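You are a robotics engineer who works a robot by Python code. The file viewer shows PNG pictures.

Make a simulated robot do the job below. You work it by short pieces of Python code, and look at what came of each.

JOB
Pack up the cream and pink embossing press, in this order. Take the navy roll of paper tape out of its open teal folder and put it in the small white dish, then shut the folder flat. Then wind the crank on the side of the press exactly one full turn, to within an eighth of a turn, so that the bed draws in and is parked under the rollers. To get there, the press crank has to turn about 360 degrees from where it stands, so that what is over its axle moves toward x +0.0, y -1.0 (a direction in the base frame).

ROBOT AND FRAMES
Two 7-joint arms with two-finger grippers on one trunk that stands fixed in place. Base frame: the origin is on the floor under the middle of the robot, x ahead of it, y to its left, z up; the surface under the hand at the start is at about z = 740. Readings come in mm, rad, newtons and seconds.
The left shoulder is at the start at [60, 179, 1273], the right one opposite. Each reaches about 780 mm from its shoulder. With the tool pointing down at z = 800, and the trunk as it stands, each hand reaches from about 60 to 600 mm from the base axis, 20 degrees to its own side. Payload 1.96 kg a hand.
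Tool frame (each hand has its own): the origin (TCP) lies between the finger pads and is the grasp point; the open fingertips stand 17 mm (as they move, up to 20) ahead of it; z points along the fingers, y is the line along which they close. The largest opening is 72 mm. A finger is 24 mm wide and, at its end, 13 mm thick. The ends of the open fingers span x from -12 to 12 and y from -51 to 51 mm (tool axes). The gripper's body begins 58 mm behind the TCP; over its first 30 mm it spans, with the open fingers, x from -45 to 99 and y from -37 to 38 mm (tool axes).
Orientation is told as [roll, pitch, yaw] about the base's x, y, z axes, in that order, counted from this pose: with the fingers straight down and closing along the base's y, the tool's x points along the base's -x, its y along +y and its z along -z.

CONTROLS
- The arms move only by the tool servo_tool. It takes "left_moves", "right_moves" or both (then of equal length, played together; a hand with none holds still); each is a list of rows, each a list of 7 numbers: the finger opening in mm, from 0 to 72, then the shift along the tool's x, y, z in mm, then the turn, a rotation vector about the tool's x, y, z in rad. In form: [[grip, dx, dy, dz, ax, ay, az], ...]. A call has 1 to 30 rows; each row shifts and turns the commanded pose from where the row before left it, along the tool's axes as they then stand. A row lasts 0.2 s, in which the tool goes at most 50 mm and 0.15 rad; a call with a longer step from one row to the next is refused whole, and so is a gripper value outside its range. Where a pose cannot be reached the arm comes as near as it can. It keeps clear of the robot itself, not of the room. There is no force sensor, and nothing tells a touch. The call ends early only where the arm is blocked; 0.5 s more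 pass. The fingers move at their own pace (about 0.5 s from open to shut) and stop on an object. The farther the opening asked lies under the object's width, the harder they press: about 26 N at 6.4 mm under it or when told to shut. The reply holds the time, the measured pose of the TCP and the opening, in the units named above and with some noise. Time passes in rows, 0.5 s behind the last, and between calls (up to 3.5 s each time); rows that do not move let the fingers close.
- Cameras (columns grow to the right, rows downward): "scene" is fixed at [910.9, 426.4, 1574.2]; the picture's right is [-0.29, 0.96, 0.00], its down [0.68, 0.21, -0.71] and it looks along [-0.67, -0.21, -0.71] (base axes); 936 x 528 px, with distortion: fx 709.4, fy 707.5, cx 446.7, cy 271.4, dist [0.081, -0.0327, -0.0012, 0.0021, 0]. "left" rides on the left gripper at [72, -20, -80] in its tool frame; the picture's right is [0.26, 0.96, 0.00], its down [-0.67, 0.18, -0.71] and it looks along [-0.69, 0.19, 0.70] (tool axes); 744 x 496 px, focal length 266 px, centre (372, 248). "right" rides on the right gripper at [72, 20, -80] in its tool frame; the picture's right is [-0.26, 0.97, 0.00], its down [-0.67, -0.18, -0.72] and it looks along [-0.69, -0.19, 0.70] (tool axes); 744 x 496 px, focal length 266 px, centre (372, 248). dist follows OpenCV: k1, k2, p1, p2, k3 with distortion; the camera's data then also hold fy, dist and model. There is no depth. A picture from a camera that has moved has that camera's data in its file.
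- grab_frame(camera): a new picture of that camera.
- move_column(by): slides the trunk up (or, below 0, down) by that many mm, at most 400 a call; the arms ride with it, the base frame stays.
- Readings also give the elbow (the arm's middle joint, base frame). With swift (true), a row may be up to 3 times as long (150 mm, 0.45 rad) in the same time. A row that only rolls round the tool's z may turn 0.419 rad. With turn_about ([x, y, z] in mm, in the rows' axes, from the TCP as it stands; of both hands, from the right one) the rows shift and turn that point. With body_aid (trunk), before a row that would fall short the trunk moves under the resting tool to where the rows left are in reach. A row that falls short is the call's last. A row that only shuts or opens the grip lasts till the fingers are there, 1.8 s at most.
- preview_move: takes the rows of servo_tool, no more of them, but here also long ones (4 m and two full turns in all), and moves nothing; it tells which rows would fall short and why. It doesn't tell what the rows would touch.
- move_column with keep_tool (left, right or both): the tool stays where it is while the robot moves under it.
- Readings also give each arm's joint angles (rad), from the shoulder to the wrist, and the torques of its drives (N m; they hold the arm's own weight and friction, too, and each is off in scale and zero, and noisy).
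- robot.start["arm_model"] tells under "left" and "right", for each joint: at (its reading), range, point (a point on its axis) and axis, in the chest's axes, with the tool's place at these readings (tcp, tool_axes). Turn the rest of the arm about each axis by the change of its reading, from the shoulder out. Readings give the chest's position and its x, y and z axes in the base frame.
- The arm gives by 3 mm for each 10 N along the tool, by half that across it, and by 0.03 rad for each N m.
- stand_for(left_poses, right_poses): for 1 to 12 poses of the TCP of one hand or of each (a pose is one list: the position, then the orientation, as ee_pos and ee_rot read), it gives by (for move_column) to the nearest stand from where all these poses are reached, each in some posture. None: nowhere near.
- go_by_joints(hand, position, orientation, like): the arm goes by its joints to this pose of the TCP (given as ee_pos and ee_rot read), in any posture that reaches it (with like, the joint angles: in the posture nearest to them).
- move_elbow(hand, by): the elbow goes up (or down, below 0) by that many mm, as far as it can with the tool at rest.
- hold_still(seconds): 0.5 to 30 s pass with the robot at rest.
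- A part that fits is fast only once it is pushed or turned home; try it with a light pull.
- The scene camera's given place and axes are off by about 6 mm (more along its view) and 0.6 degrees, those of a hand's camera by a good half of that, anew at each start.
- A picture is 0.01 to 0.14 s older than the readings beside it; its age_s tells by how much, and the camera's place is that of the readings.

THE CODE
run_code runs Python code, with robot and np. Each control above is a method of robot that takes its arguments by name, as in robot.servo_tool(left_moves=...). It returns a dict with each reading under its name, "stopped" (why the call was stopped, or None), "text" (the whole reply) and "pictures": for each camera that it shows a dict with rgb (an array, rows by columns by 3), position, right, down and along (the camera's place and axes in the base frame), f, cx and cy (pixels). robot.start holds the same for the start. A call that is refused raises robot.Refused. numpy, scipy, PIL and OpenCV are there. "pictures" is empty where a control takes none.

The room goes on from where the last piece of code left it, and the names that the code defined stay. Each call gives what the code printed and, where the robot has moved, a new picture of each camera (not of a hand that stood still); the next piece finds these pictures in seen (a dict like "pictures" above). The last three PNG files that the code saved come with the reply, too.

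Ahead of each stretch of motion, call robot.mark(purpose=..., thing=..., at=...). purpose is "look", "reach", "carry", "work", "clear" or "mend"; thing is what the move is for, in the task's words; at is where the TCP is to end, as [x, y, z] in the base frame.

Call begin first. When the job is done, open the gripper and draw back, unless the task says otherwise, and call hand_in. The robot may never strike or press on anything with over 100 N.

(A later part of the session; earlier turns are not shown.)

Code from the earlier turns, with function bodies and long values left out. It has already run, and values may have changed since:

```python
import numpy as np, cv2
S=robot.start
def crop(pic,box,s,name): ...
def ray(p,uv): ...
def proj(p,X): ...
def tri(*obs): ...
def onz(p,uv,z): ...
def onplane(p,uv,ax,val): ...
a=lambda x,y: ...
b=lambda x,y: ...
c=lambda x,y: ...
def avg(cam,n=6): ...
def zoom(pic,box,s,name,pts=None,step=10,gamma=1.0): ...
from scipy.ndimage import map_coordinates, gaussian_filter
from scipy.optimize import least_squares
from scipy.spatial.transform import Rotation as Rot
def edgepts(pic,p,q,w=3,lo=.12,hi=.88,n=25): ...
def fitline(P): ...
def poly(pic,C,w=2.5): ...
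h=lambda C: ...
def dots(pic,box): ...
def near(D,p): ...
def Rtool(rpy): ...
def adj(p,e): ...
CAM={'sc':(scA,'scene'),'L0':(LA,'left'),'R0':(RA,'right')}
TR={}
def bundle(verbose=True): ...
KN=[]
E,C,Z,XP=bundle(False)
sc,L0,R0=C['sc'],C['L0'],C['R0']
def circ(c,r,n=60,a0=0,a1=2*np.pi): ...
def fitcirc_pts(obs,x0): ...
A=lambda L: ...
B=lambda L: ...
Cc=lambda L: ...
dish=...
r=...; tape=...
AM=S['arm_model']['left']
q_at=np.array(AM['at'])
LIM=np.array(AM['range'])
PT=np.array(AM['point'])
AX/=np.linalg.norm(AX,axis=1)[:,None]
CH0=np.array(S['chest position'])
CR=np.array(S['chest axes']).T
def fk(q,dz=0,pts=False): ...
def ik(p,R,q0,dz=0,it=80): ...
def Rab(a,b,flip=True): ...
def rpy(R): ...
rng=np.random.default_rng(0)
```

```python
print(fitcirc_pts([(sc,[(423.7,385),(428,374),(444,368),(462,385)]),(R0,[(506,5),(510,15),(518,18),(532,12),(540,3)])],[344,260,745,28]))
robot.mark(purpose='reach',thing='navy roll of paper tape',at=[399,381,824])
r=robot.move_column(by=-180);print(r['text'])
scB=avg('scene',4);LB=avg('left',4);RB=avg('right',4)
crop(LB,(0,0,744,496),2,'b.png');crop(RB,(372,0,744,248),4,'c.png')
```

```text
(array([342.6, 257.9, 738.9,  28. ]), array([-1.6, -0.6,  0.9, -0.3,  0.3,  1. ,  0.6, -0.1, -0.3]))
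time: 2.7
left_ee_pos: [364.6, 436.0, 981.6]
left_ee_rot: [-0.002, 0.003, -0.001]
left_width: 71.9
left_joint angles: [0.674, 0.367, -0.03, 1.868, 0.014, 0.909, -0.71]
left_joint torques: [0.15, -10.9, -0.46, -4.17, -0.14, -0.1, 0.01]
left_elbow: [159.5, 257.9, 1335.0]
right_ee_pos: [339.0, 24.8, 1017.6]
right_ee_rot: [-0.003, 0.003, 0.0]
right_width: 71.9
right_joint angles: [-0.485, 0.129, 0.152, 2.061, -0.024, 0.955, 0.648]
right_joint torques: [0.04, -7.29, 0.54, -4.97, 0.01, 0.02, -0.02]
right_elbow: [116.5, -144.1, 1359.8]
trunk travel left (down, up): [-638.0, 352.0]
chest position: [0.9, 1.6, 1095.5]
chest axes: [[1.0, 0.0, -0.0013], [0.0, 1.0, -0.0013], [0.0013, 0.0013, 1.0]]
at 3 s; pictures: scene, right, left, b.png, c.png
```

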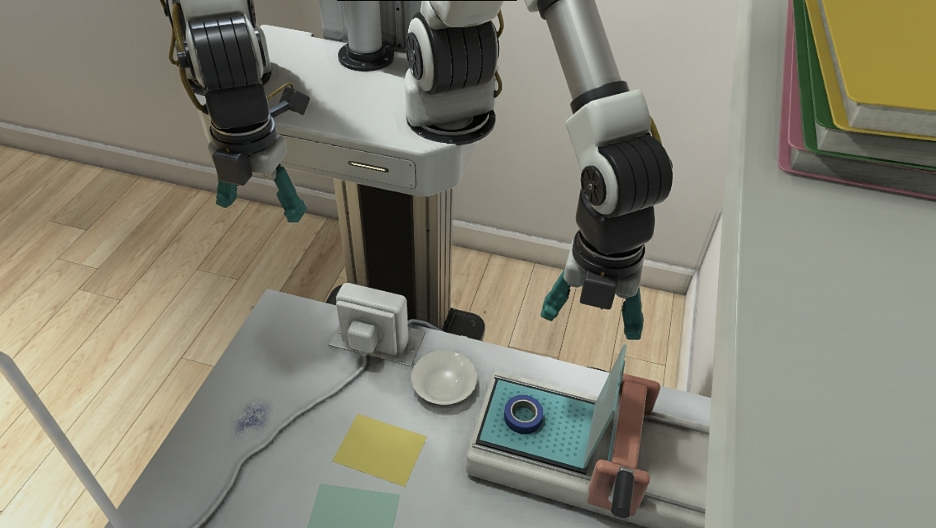

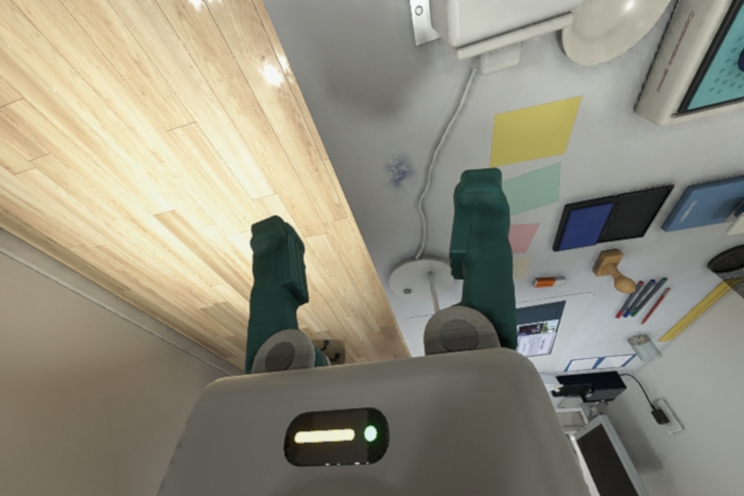

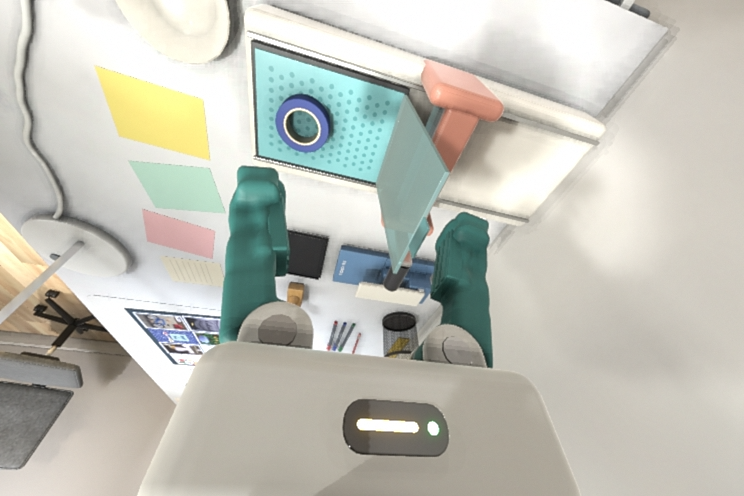

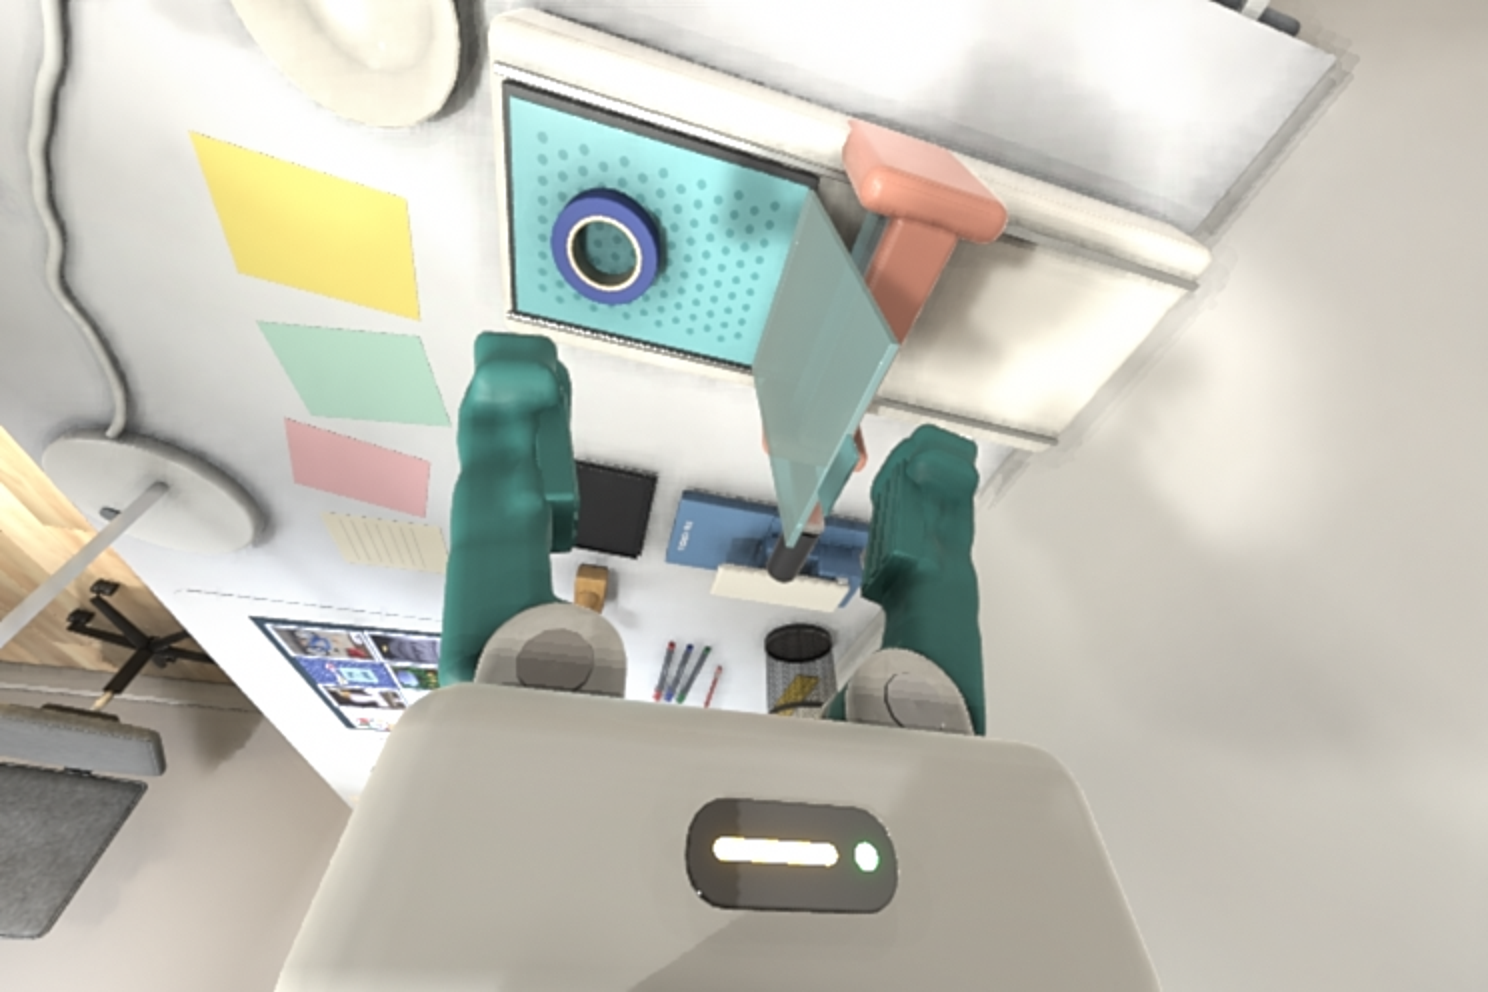

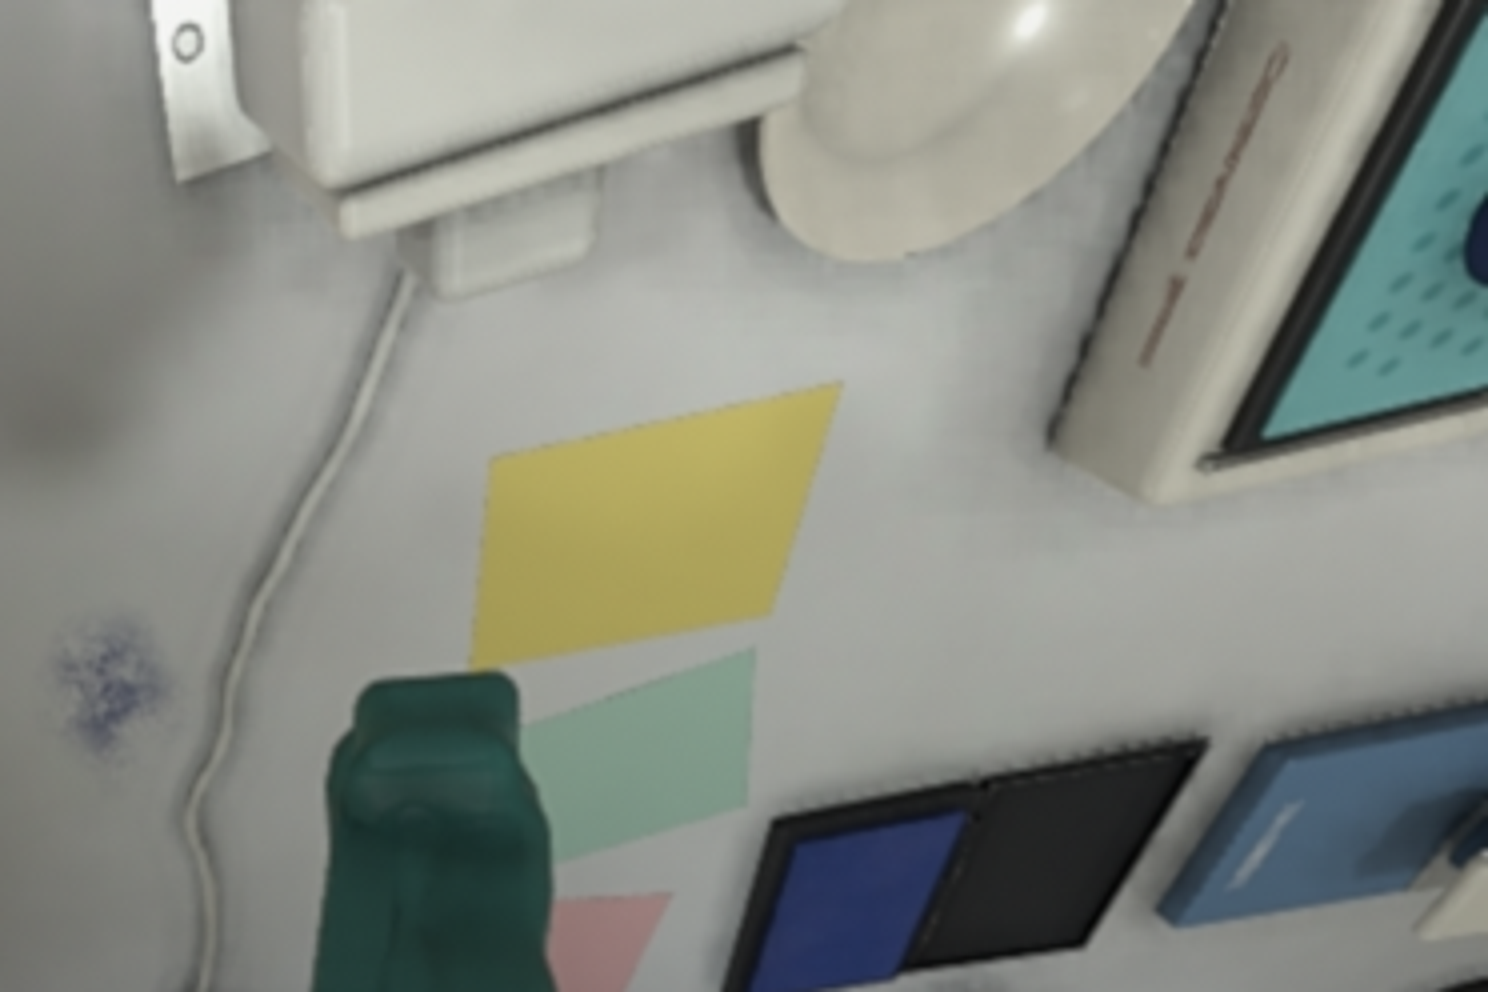

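```python
def addview(name,pic,mount,papers=('Y','G'),dotsok=True,skip=()):
    CAM[name]=(pic,mount);pc=adj(pic,E[mount])
    for P_ in papers:
        uv=proj(pc,[XP[P_+str(i)] for i in range(4)]);f=poly(pic,uv,3.5);f=poly(pic,f,2.5)
        for i in range(4):
            if P_+str(i) in skip: continue
            print(P_,i,(f[i]-uv[i]).round(1));TR[P_+str(i)][1].append((name,f[i],.5))
    if dotsok:
        box=proj(pc,[[354,337,799],[354,460,799],[445,460,799],[445,337,799]]);D=dots2(pic,box)
        for i in range(7):
            n='D%d'%i
            if n in skip: continue
            uv=proj(pc,XP[n])[0];f=near(D,uv);print(n,(f-uv).round(1))
            if np.linalg.norm(f-uv)<3.5: TR[n][1].append((name,f,.3))
def dots2(pic,box,s=1.3):
    from scipy.ndimage import minimum_filter
    g=pic['rgb'].astype(float).sum(2);d=gaussian_filter(g,s)-gaussian_filter(g,s*2.6)
    m=(d==minimum_filter(d,5))&(d<-4);out=[]
    for v,u in zip(*np.nonzero(m)):
        if 0<v<g.shape[0]-1 and 0<u<g.shape[1]-1 and cv2.pointPolygonTest(np.float32(box),(float(u),float(v)),True)>2:
            du=.5*(d[v,u-1]-d[v,u+1])/(d[v,u-1]-2*d[v,u]+d[v,u+1]);dv=.5*(d[v-1,u]-d[v+1,u])/(d[v-1,u]-2*d[v,u]+d[v+1,u])
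            out.append((u+du,v+dv))
    return np.array(out)
addview('L1',LB,'left');addview('R1',RB,'right',papers=('Y',),dotsok=False)
TR['F3'][1].append(('R1',(372+1261/4-.5,438/4-.5),.7))
TR['G1'][1].append(('R1',(372+756/4-.5,646/4-.5),.8));TR['G2'][1].append(('R1',(372+747/4-.5,804/4-.5),.8))
TR['ink1'][1].extend([('R1',(372+1210/4-.5,737/4-.5),.8),('L1',h((657,474)),.8)])
TR['mag'][1].append(('L1',h((249,617)),1.));TR['pen'][1].append(('R1',(643,323),1.5))
TR['lidA']=(None,[('sc',a(858,367)[1],.8),('L0',b(747,650)[1],.8),('L1',h((791,545)),.8)])
TR['lidB']=(None,[('sc',a(900,100)[1],.8),('L0',b(853,330)[1],.8),('L1',h((895,344)),.8)])
E,C,Z,XP=bundle()
sc,L0,R0,L1,R1=[C[k] for k in ('sc','L0','R0','L1','R1')]
tips=[np.array(r['left_ee_pos'])+Rtool(r['left_ee_rot'])@[-9,s*41.5,17] for s in(-1,1)]+[np.array(r['right_ee_pos'])+Rtool(r['right_ee_rot'])@[-9,s*41.5,17] for s in(-1,1)]
s1=dict(sc,rgb=scB['rgb'])
zoom(s1,(520,230,680,350),8,'a.png',pts=proj(sc,tips));zoom(s1,(190,70,340,230),7,'b.png',pts=proj(sc,tips))
zoom(L1,(100,0,360,170),5,'c.png',pts=np.r_[proj(L1,circ(dish,dish[3])),proj(L1,circ(tape,tape[3],30))],gamma=2)
```

```text
Y 0 [3. 2.]
Y 1 [2.3 2.1]
Y 2 [2.1 1.1]
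Y 3 [2.5 1.5]
G 0 [2.4 1.1]
G 1 [1.8 0.9]
G 2 [1.9 0.7]
G 3 [2.  0.6]
D0 [1.8 2.4]
D1 [1.9 1.4]
D2 [0.7 1.6]
D3 [0.8 0.9]
D4 [0.8 0.9]
D5 [1.4 1.3]
D6 [1.2 2. ]
Y 0 [-0.6  0.7]
Y 1 [-0.4  0.5]
Y 2 [-0.2  0.4]
Y 3 [-0.4  0.4]
cost 15.444987165936803 {'tab': np.float64(740.015031843738), 'fold': np.float64(798.2704537473962)}
scene [ 6.124  -2.1597  7.4493 -0.0118  0.0045 -0.0089]
left [ 1.2367  0.3348 -4.4641 -0.0004  0.0016  0.0028]
right [ 0.7018 -0.1015 -1.6271 -0.0005 -0.0002  0.0021]
Y0 [424.7 161.7 740. ] [[-0.1, 0.1], [-0.2, -0.1], [0.0, -0.0], [-0.0, 0.2], [0.1, -0.2]]
Y1 [429.9 263.5 740.1] [[-0.3, 0.2], [0.4, -0.1], [0.0, 0.0], [-0.1, -0.3], [0.0, 0.1]]
Y2 [505.9 259.6 740. ] [[0.0, -0.0], [0.2, 0.1], [0.1, 0.0], [-0.2, -0.0], [-0.0, -0.0]]
Y3 [500.8 158.  740. ] [[0.1, -0.0], [0.0, 0.1], [-0.3, 0.1], [0.0, -0.1], [0.1, -0.0]]
G0 [533.1 156.3 740. ] [[0.1, 0.0], [0.0, -0.0], [-0.1, 0.0], [-0.0, 0.0]]
G1 [517.  257.3 740. ] [[0.3, -0.0], [-0.2, 0.0], [-0.2, 0.2], [-0.1, 0.1], [0.1, -0.1]]
G2 [592.7 269.5 740. ] [[0.1, -0.0], [0.1, -0.1], [-0.1, -0.1], [0.2, 0.5]]
G3 [609.1 168.7 740. ] [[-0.0, -0.1], [0.0, -0.1], [-0.0, 0.1]]
D0 [364.4 350.3 798.3] [[-0.0, 0.0], [-0.0, 0.1], [0.0, -0.0]]
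D1 [431.3 350.4 798.2] [[0.1, 0.0], [0.0, 0.0], [-0.1, -0.0]]
D2 [364.1 452.6 798.3] [[-0.1, -0.0], [0.0, 0.0], [0.0, 0.0]]
D3 [431.  452.7 798.2] [[-0.0, -0.0], [0.0, -0.0], [0.0, 0.0]]
D4 [435.2 444.2 798.2] [[-0.1, -0.0], [0.0, -0.0], [0.1, 0.1]]
D5 [435.3 393.1 798.4] [[0.0, 0.1], [0.0, 0.0], [-0.1, -0.1]]
D6 [364.2 401.5 798.3] [[-0.0, 0.0], [-0.1, 0.0], [0.1, -0.0]]
F3 [447.1 337.3 798.3] [[-0.2, -0.0], [0.3, -0.1], [-0.1, -0.0], [0.1, 0.1]]
ink1 [598.2 427.1 745.2] [[0.2, -0.4], [0.7, -0.4], [-0.6, -0.3], [-0.3, 1.1]]
lampbtn [744.2  -8.  761.8] [[-0.0, 0.2], [-0.1, -0.3]]
stamp [765.5 385.  805.1] [[0.0, -0.3], [0.1, 0.2]]
pen [1076.9  569.1  744. ] [[0.0, -0.2], [0.0, 0.1], [0.0, 0.1]]
ruler [1224.7  677.4  740. ] [[-0.1, 0.0], [0.0, -0.0]]
mag [934.9  20.6 740.1] [[0.2, -0.2], [-0.7, 0.7], [0.4, -0.7]]
lidA [446.3 479.9 926.2] [[0.0, -0.1], [-0.2, 0.3], [0.1, -0.2]]
lidB [353.2 479.2 927.1] [[0.2, 0.0], [-0.4, -0.0], [0.1, -0.0]]
[ 0.7 -0.8]
[-0.  -1.7]
[1.  0.2]
[0.1 0.1]
at 3 s; pictures: a.png, b.png, c.png
```

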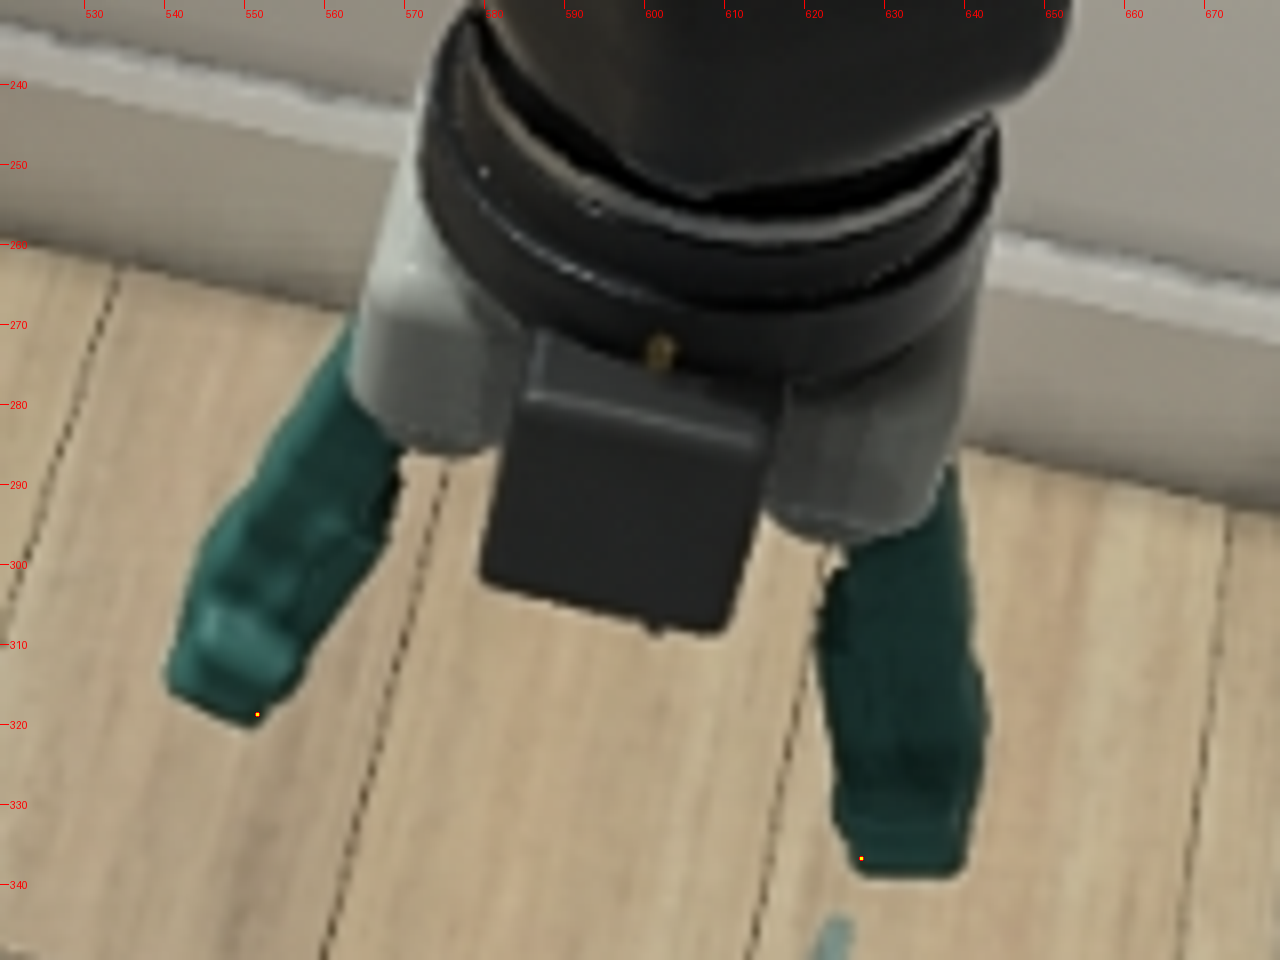

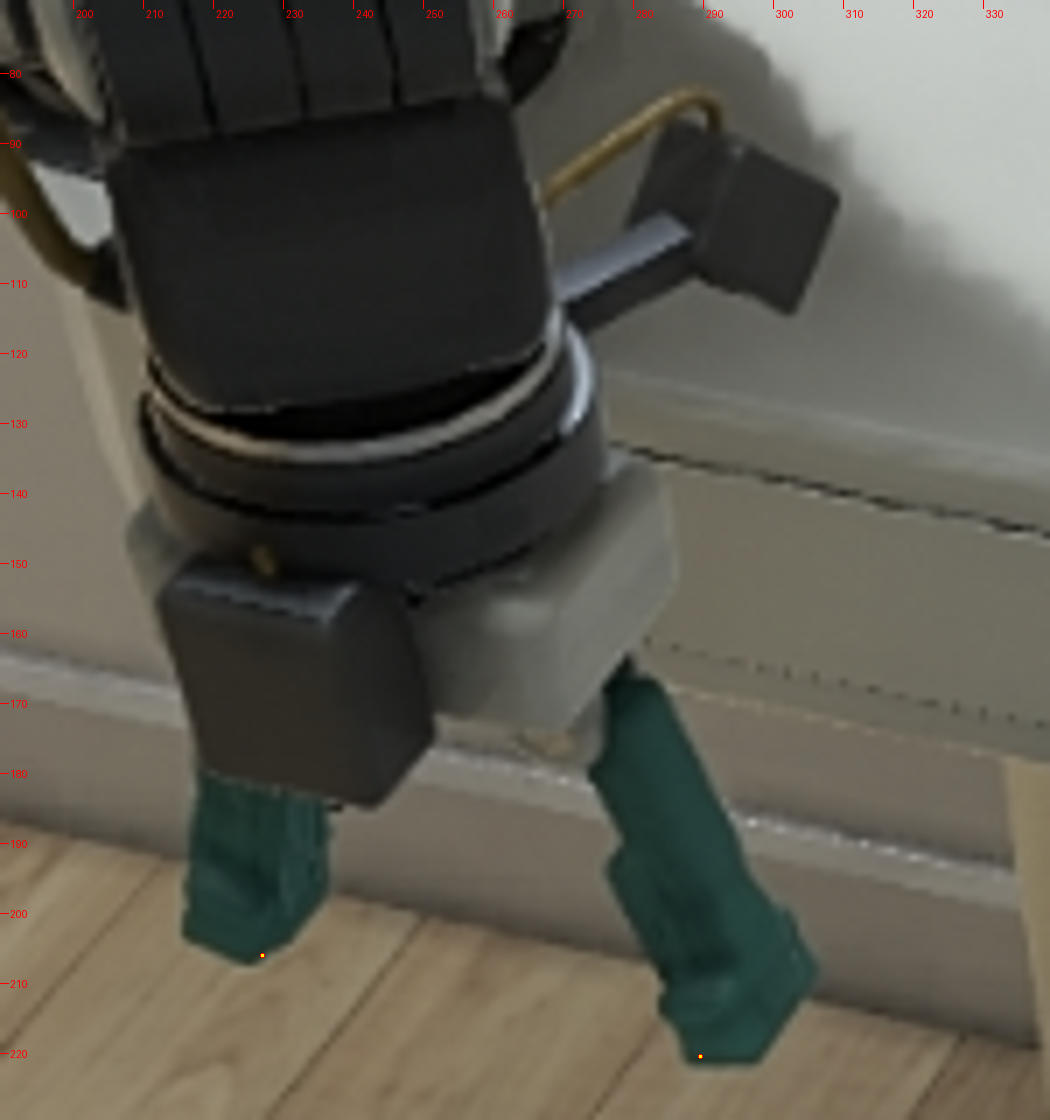

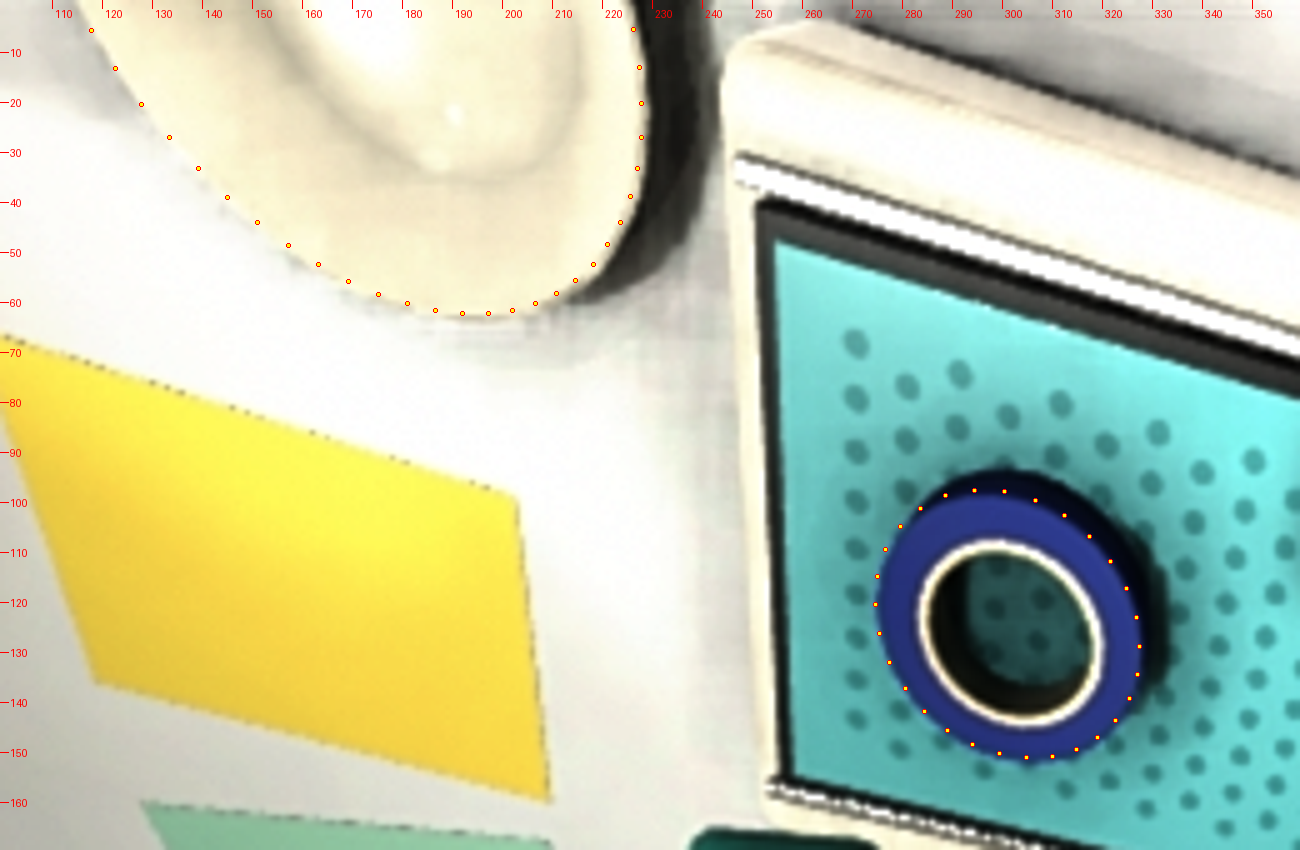

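```python
from scipy.spatial.transform import Slerp
from scipy.interpolate import CubicSpline, PchipInterpolator
tape,rr=fitcirc_pts([(sc,[(504.3,410),(523,394.5),(542.3,411),(524,427)]),(L0,[(307.7,71),(324,53.7),(342,77),(327,94)]),(L1,[(274.6,120),(296,97.8),(327.8,129),(306,151.7)])],[399,380,814,25]);print('tape',tape,rr)
dish,rr=fitcirc_pts([(sc,A([(45,230),(180,123),(309,235),(170,340),(80,305),(270,300),(85,150),(270,155)])),(L1,[(115,0),(141,36),(195,63),(222,50),(229,20)]),(R0,Cc([(100,20),(125,130),(205,182),(320,130),(420,10)])),(R1,[(561.5,37),(589,64.7),(630,50),(669,0)])],[340,255,770,48]);print('dish',dish,rr)
print('dish floor',fitcirc_pts([(sc,[(423.7,385),(428,374),(444,368),(462,385)]),(L1,[(153,0),(172,24),(195,35.5),(210,30),(216,10)]),(R1,[(572,25),(588,40),(612,32)])],[344,260,745,28]))
last=r
def cur(): return np.array(last['left_ee_pos'],float),Rtool(last['left_ee_rot'])
def rows_of(poses,p0=None,R0_=None):
    p,R=cur() if p0 is None else (p0,R0_);out=[]
    for g,p1,R1_ in poses:
        out.append([float(g),*map(float,R.T@(np.array(p1)-p)),*map(float,Rot.from_matrix(R.T@R1_).as_rotvec())]);p,R=np.array(p1,float),R1_
    return out
def bez(P,n,ease=True):
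    from math import comb
    P=np.array(P,float);m=len(P)-1;t=np.linspace(0,1,n+1)[1:]
    if ease: t=.5*t+.5*(3*t**2-2*t**3)
    return np.array([sum(comb(m,i)*(1-s)**(m-i)*s**i*P[i] for i in range(m+1)) for s in t]),t
def go(poses,p0=None,R0_=None):
    global last
    last=robot.servo_tool(left_moves=rows_of(poses,p0,R0_));print(last['text']);return last
Rd=Rtool([0,0,0])
G=np.array([tape[0],tape[1],824.])
P,t=bez([cur()[0],[390,385,975],[G[0],G[1],900],G],8)
poses=[(72,p,Rd) for p in P];print(P.round(0))
pv=robot.preview_move(left_moves=rows_of(poses+[(47,[G[0],G[1],850],Rd),(47,[dish[0],dish[1],850],Rd),(47,[dish[0],dish[1],775],Rd)]));print(pv['text'])
```

```text
tape [399.7 381.3 812.9  23.8] [-0.1 -0.1 -0.2 -0.  -0.3  0.3 -0.2  0.1  0.1  0.1  0.1  0.2]
dish [345.3 260.  762.   45.8] [-0.5 -0.5  0.5  0.7  0.2 -1.7  0.3 -0.1 -0.4  0.2 -0.4  0.4  0.6  1.  -0.8 -0.1 -2.  -0.7  0.2  0.2  2.9  0. ]
dish floor (array([345.2, 260.4, 742.4,  27.7]), array([ 0.4,  0.7,  0.6, -1.9, -1.5, -1.5, -0.4,  0. ,  0.5,  0.6,  0.2,  2.3]))
[[371. 424. 979.]
 [378. 410. 970.]
 [386. 398. 953.]
 [392. 390. 929.]
 [396. 384. 900.]
 [398. 382. 870.]
 [399. 381. 843.]
 [400. 381. 824.]]
every row is in reach
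at 3 s; pictures: scene
```

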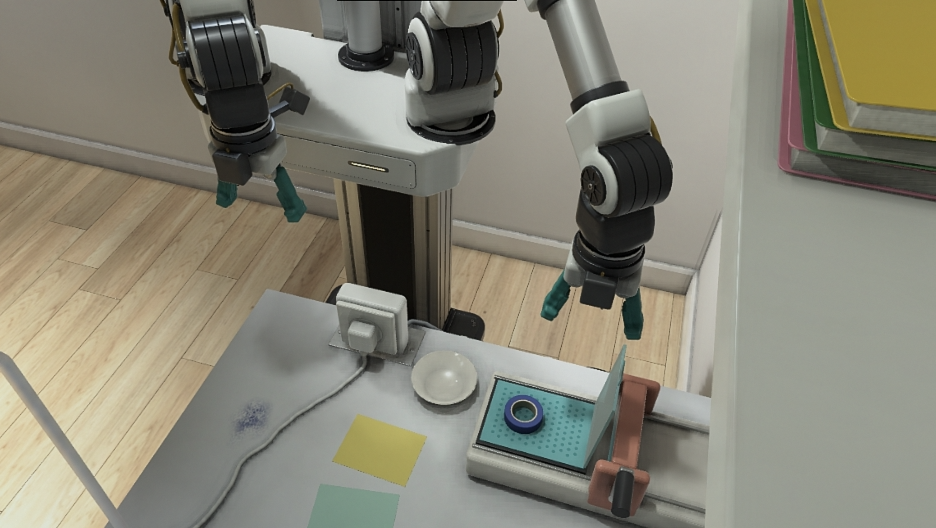

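```python
robot.mark(purpose='reach',thing='navy roll of paper tape',at=G.round().tolist())
go(poses)
scC=avg('scene',4);LC=avg('left',4)
L2=adj(LC,E['left']);s2=dict(sc,rgb=scC['rgb'])
zoom(L2,(200,100,560,380),4,'b.png',pts=proj(L2,circ(tape,tape[3],30)));zoom(s2,(460,330,620,470),8,'a.png',gamma=.7)
```

```text
time: 5.4
left_ee_pos: [399.1, 381.7, 822.5]
left_ee_rot: [0.001, -0.005, 0.0]
left_width: 71.9
left_joint angles: [0.538, 0.756, 0.0, 1.878, 0.002, 0.503, -0.539]
left_joint torques: [-0.09, -13.26, -0.54, -2.52, -0.1, -0.1, 0.04]
left_elbow: [239.7, 285.7, 1265.0]
right_ee_pos: [338.8, 24.5, 1017.4]
right_ee_rot: [-0.002, 0.003, 0.0]
right_width: 71.9
right_joint angles: [-0.485, 0.127, 0.152, 2.063, -0.024, 0.953, 0.649]
right_joint torques: [-0.26, -7.71, 0.61, -5.07, 0.01, 0.05, -0.01]
right_elbow: [116.5, -144.1, 1359.8]
left joints allow a turn about the tool's z of: [3.316, -4.363]
trunk travel left (down, up): [-638.0, 352.0]
chest position: [1.1, 1.4, 1095.4]
chest axes: [[1.0, 0.0, -0.0014], [0.0, 1.0, -0.0011], [0.0014, 0.0011, 1.0]]
at 5 s; pictures: scene, left, b.png, a.png
```

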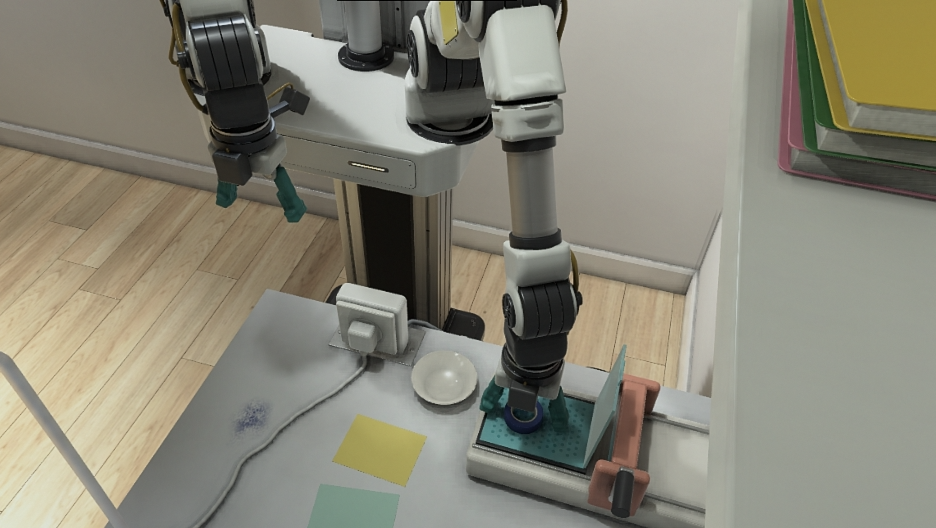

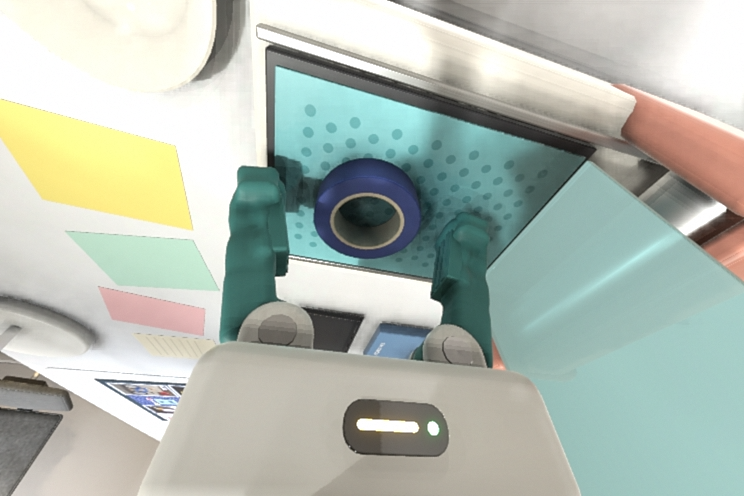

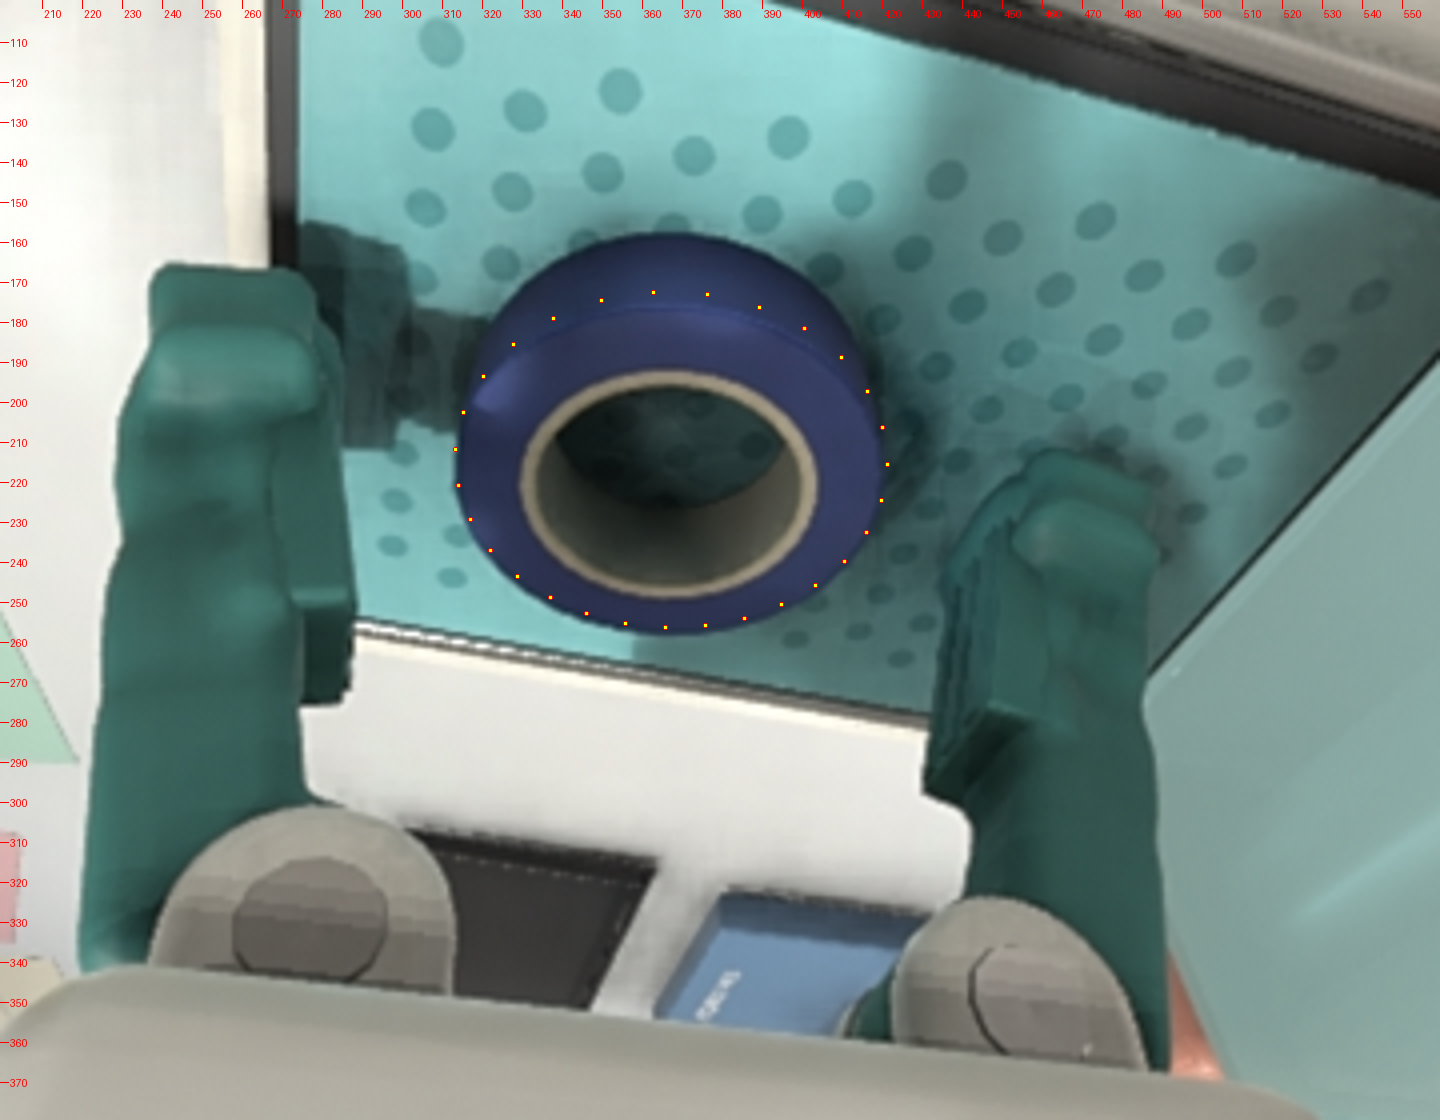

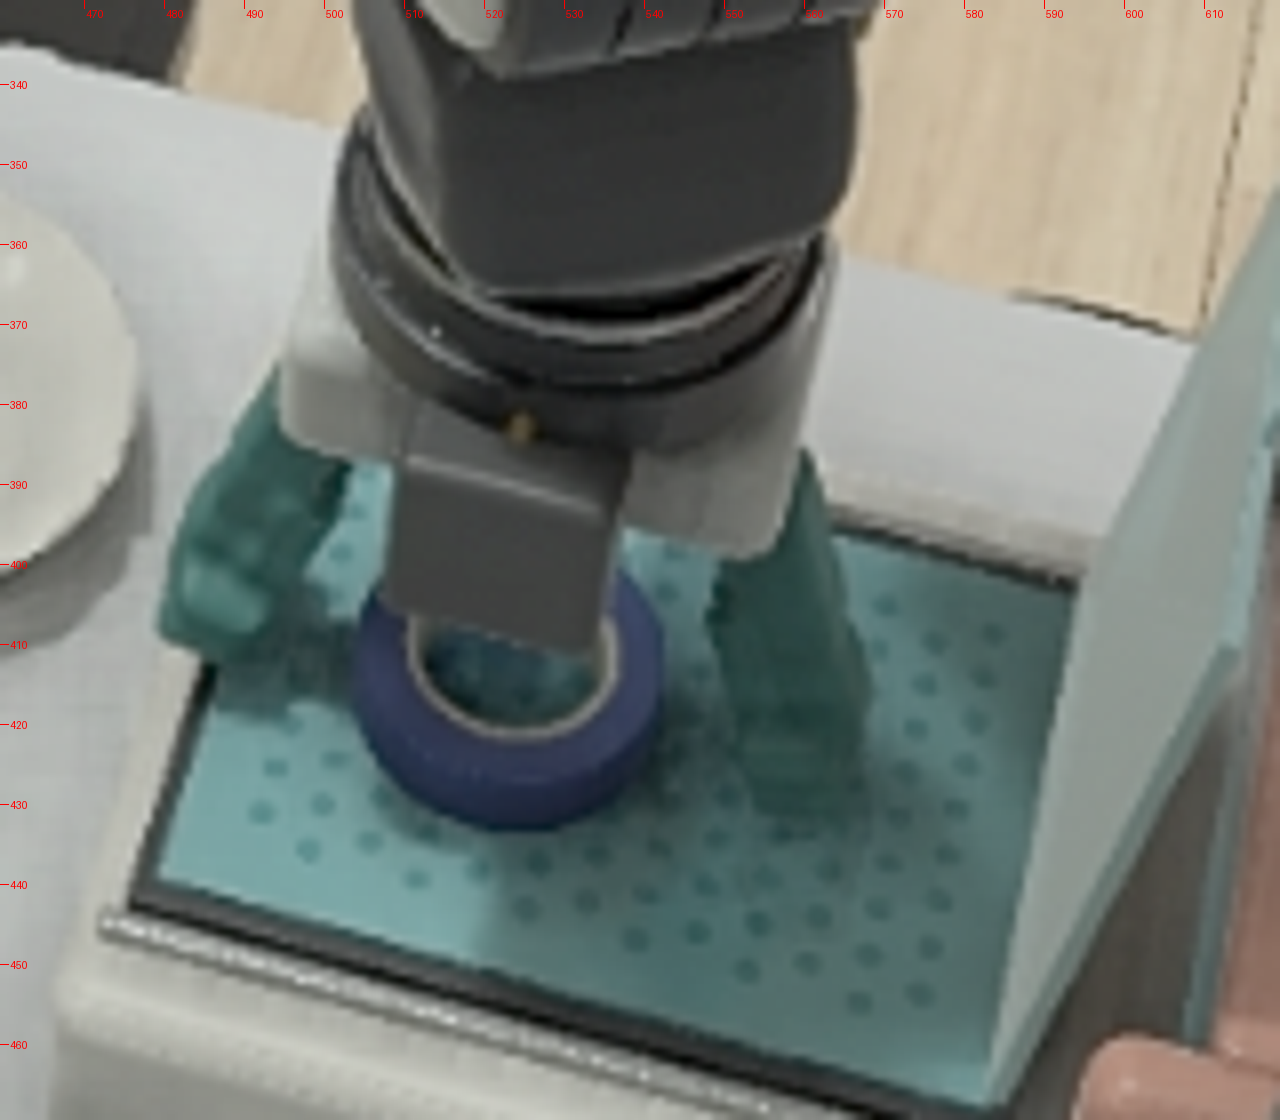

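```python
for n,uv in (('D0',(309.5,110)),('D6',(436,144.5)),('D2',(541.7,173.3)),('D1',(297.5,235.5)),('D5',(398,259))):
    print(n,proj(L2,XP[n])[0].round(1),uv);TR[n][1].append(('L2',uv,.5))
CAM['L2']=(LC,'left')
E,C,Z,XP=bundle(False);print(E,Z,XP['D0'],XP['lidA'],XP['lidB'])
robot.mark(purpose='reach',thing='navy roll of paper tape',at=G.round().tolist())
last=robot.servo_tool(left_moves=[[42,0,0,0,0,0,0]]);print(last['text'])
```

```text
D0 [310.4 107.3] (309.5, 110)
D6 [437.8 142.1] (436, 144.5)
D2 [544.1 171.3] (541.7, 173.3)
D1 [298.2 234.9] (297.5, 235.5)
D5 [372.  253.7] (398, 259)
{'scene': array([ 7.19164018, -2.67035076,  7.51673992, -0.01260226,  0.00302211, -0.00871101]), 'left': array([ 1.12535678,  0.07655836, -4.65933685, -0.00103413,  0.00162017,  0.00233017]), 'right': array([ 0.6371049 ,  0.14745904, -1.57486075, -0.00115866, -0.00019199,  0.00203268])} {'tab': np.float64(740.2614795527184), 'fold': np.float64(798.3410573469356)} [364.73071553 349.973161   798.31242368] [446.46854742 479.755898   926.33056097] [353.36924654 478.99201457 927.02367628]
time: 6.5
left_ee_pos: [399.1, 381.8, 822.2]
left_ee_rot: [-0.001, -0.003, 0.0]
left_width: 45.2
left_joint angles: [0.539, 0.757, 0.002, 1.874, 0.002, 0.506, -0.539]
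left_joint torques: [0.34, -12.76, -0.19, -2.65, -0.1, -0.12, -0.02]
left_elbow: [241.4, 288.2, 1265.5]
right_ee_pos: [338.8, 24.5, 1017.4]
right_ee_rot: [-0.002, 0.003, 0.0]
right_width: 71.9
right_joint angles: [-0.485, 0.127, 0.152, 2.063, -0.024, 0.953, 0.649]
right_joint torques: [-0.31, -7.62, 0.63, -4.93, -0.02, 0.08, -0.01]
right_elbow: [116.5, -144.1, 1359.8]
left joints allow a turn about the tool's z of: [3.316, -4.363]
trunk travel left (down, up): [-638.0, 352.0]
chest position: [1.1, 1.4, 1095.4]
chest axes: [[1.0, 0.0, -0.0015], [0.0, 1.0, -0.0011], [0.0015, 0.0011, 1.0]]
at 7 s; pictures: scene, left
```

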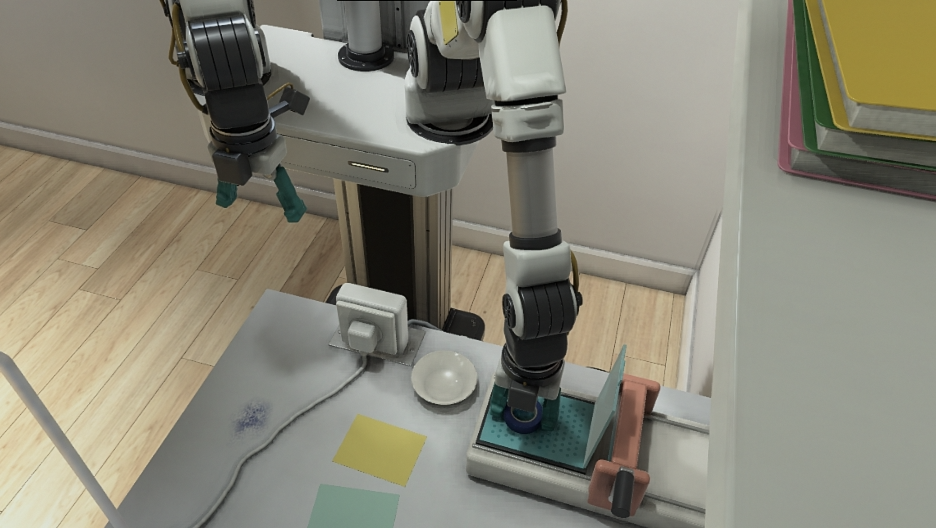

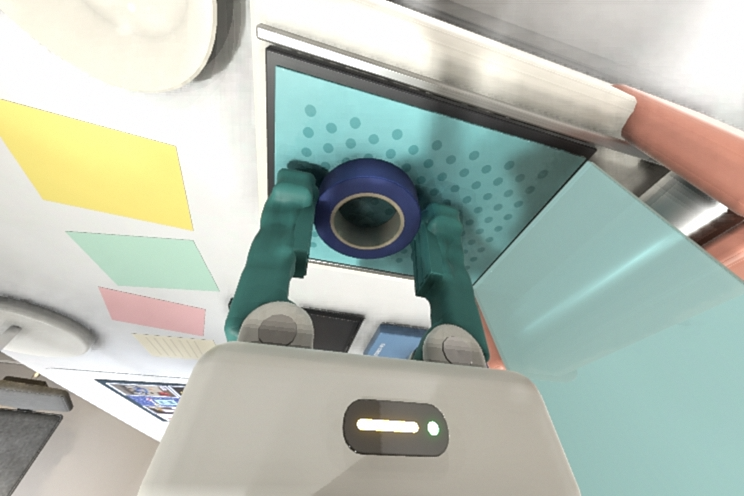

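```python
TR['D5'][1].pop();E,C,Z,XP=bundle(False);print(E,Z,XP['D0'],XP['lidA'],XP['lidB']);sc=C['sc']
D=np.array([345.3,260,778.])
P,t=bez([cur()[0],[399,382,875],[365,300,880],[345.3,258,870],[345.3,260,810],D],12);print(P.round(0))
robot.mark(purpose='carry',thing='navy roll of paper tape',at=D.round().tolist())
go([(42,p,Rd) for p in P])
scC=avg('scene',4);LC=avg('left',4)
L3=adj(LC,E['left']);s2=dict(sc,rgb=scC['rgb'])
zoom(L3,(200,80,560,380),4,'b.png',pts=proj(L3,circ(dish,dish[3],40)));zoom(s2,(390,310,510,420),10,'a.png',gamma=.8)
```

```text
{'scene': array([ 6.28169279, -2.55325355,  6.82679113, -0.01257484,  0.00419822, -0.00877777]), 'left': array([ 1.55539335, -0.16561588, -4.7174749 , -0.00192847,  0.00155361,  0.00193292]), 'right': array([ 0.63773387, -0.00464778, -1.68557746, -0.00128017, -0.00026303,  0.00215587])} {'tab': np.float64(739.935769394748), 'fold': np.float64(797.9849916144727)} [364.70768016 350.2945004  798.0126152 ] [446.45617212 480.10447706 926.01998433] [353.23046922 479.36063923 926.71353729]
[[398. 380. 835.]
 [395. 372. 848.]
 [389. 357. 858.]
 [380. 337. 865.]
 [371. 315. 866.]
 [362. 295. 860.]
 [354. 279. 849.]
 [349. 268. 834.]
 [347. 263. 816.]
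 [346. 260. 800.]
 [345. 260. 787.]
 [345. 260. 778.]]
time: 9.3
left_ee_pos: [345.5, 258.1, 778.6]
left_ee_rot: [-0.001, 0.0, 0.0]
left_width: 45.2
left_joint angles: [0.269, 0.747, -0.002, 2.227, 0.003, 0.166, -0.272]
left_joint torques: [0.34, -11.56, -0.59, -0.05, -0.2, -0.16, 0.01]
left_elbow: [259.9, 234.5, 1273.1]
right_ee_pos: [338.9, 24.4, 1017.3]
right_ee_rot: [-0.002, 0.003, 0.0]
right_width: 71.9
right_joint angles: [-0.485, 0.127, 0.152, 2.063, -0.024, 0.953, 0.649]
right_joint torques: [-0.18, -7.34, 0.71, -5.14, 0.0, 0.11, 0.01]
right_elbow: [116.5, -144.1, 1359.8]
left joints allow a turn about the tool's z of: [3.84, -4.363]
trunk travel left (down, up): [-638.0, 352.0]
chest position: [1.2, 1.1, 1095.4]
chest axes: [[1.0, 0.0, -0.0015], [0.0, 1.0, -0.0009], [0.0015, 0.0009, 1.0]]
at 9 s; pictures: scene, left, b.png, a.png
```

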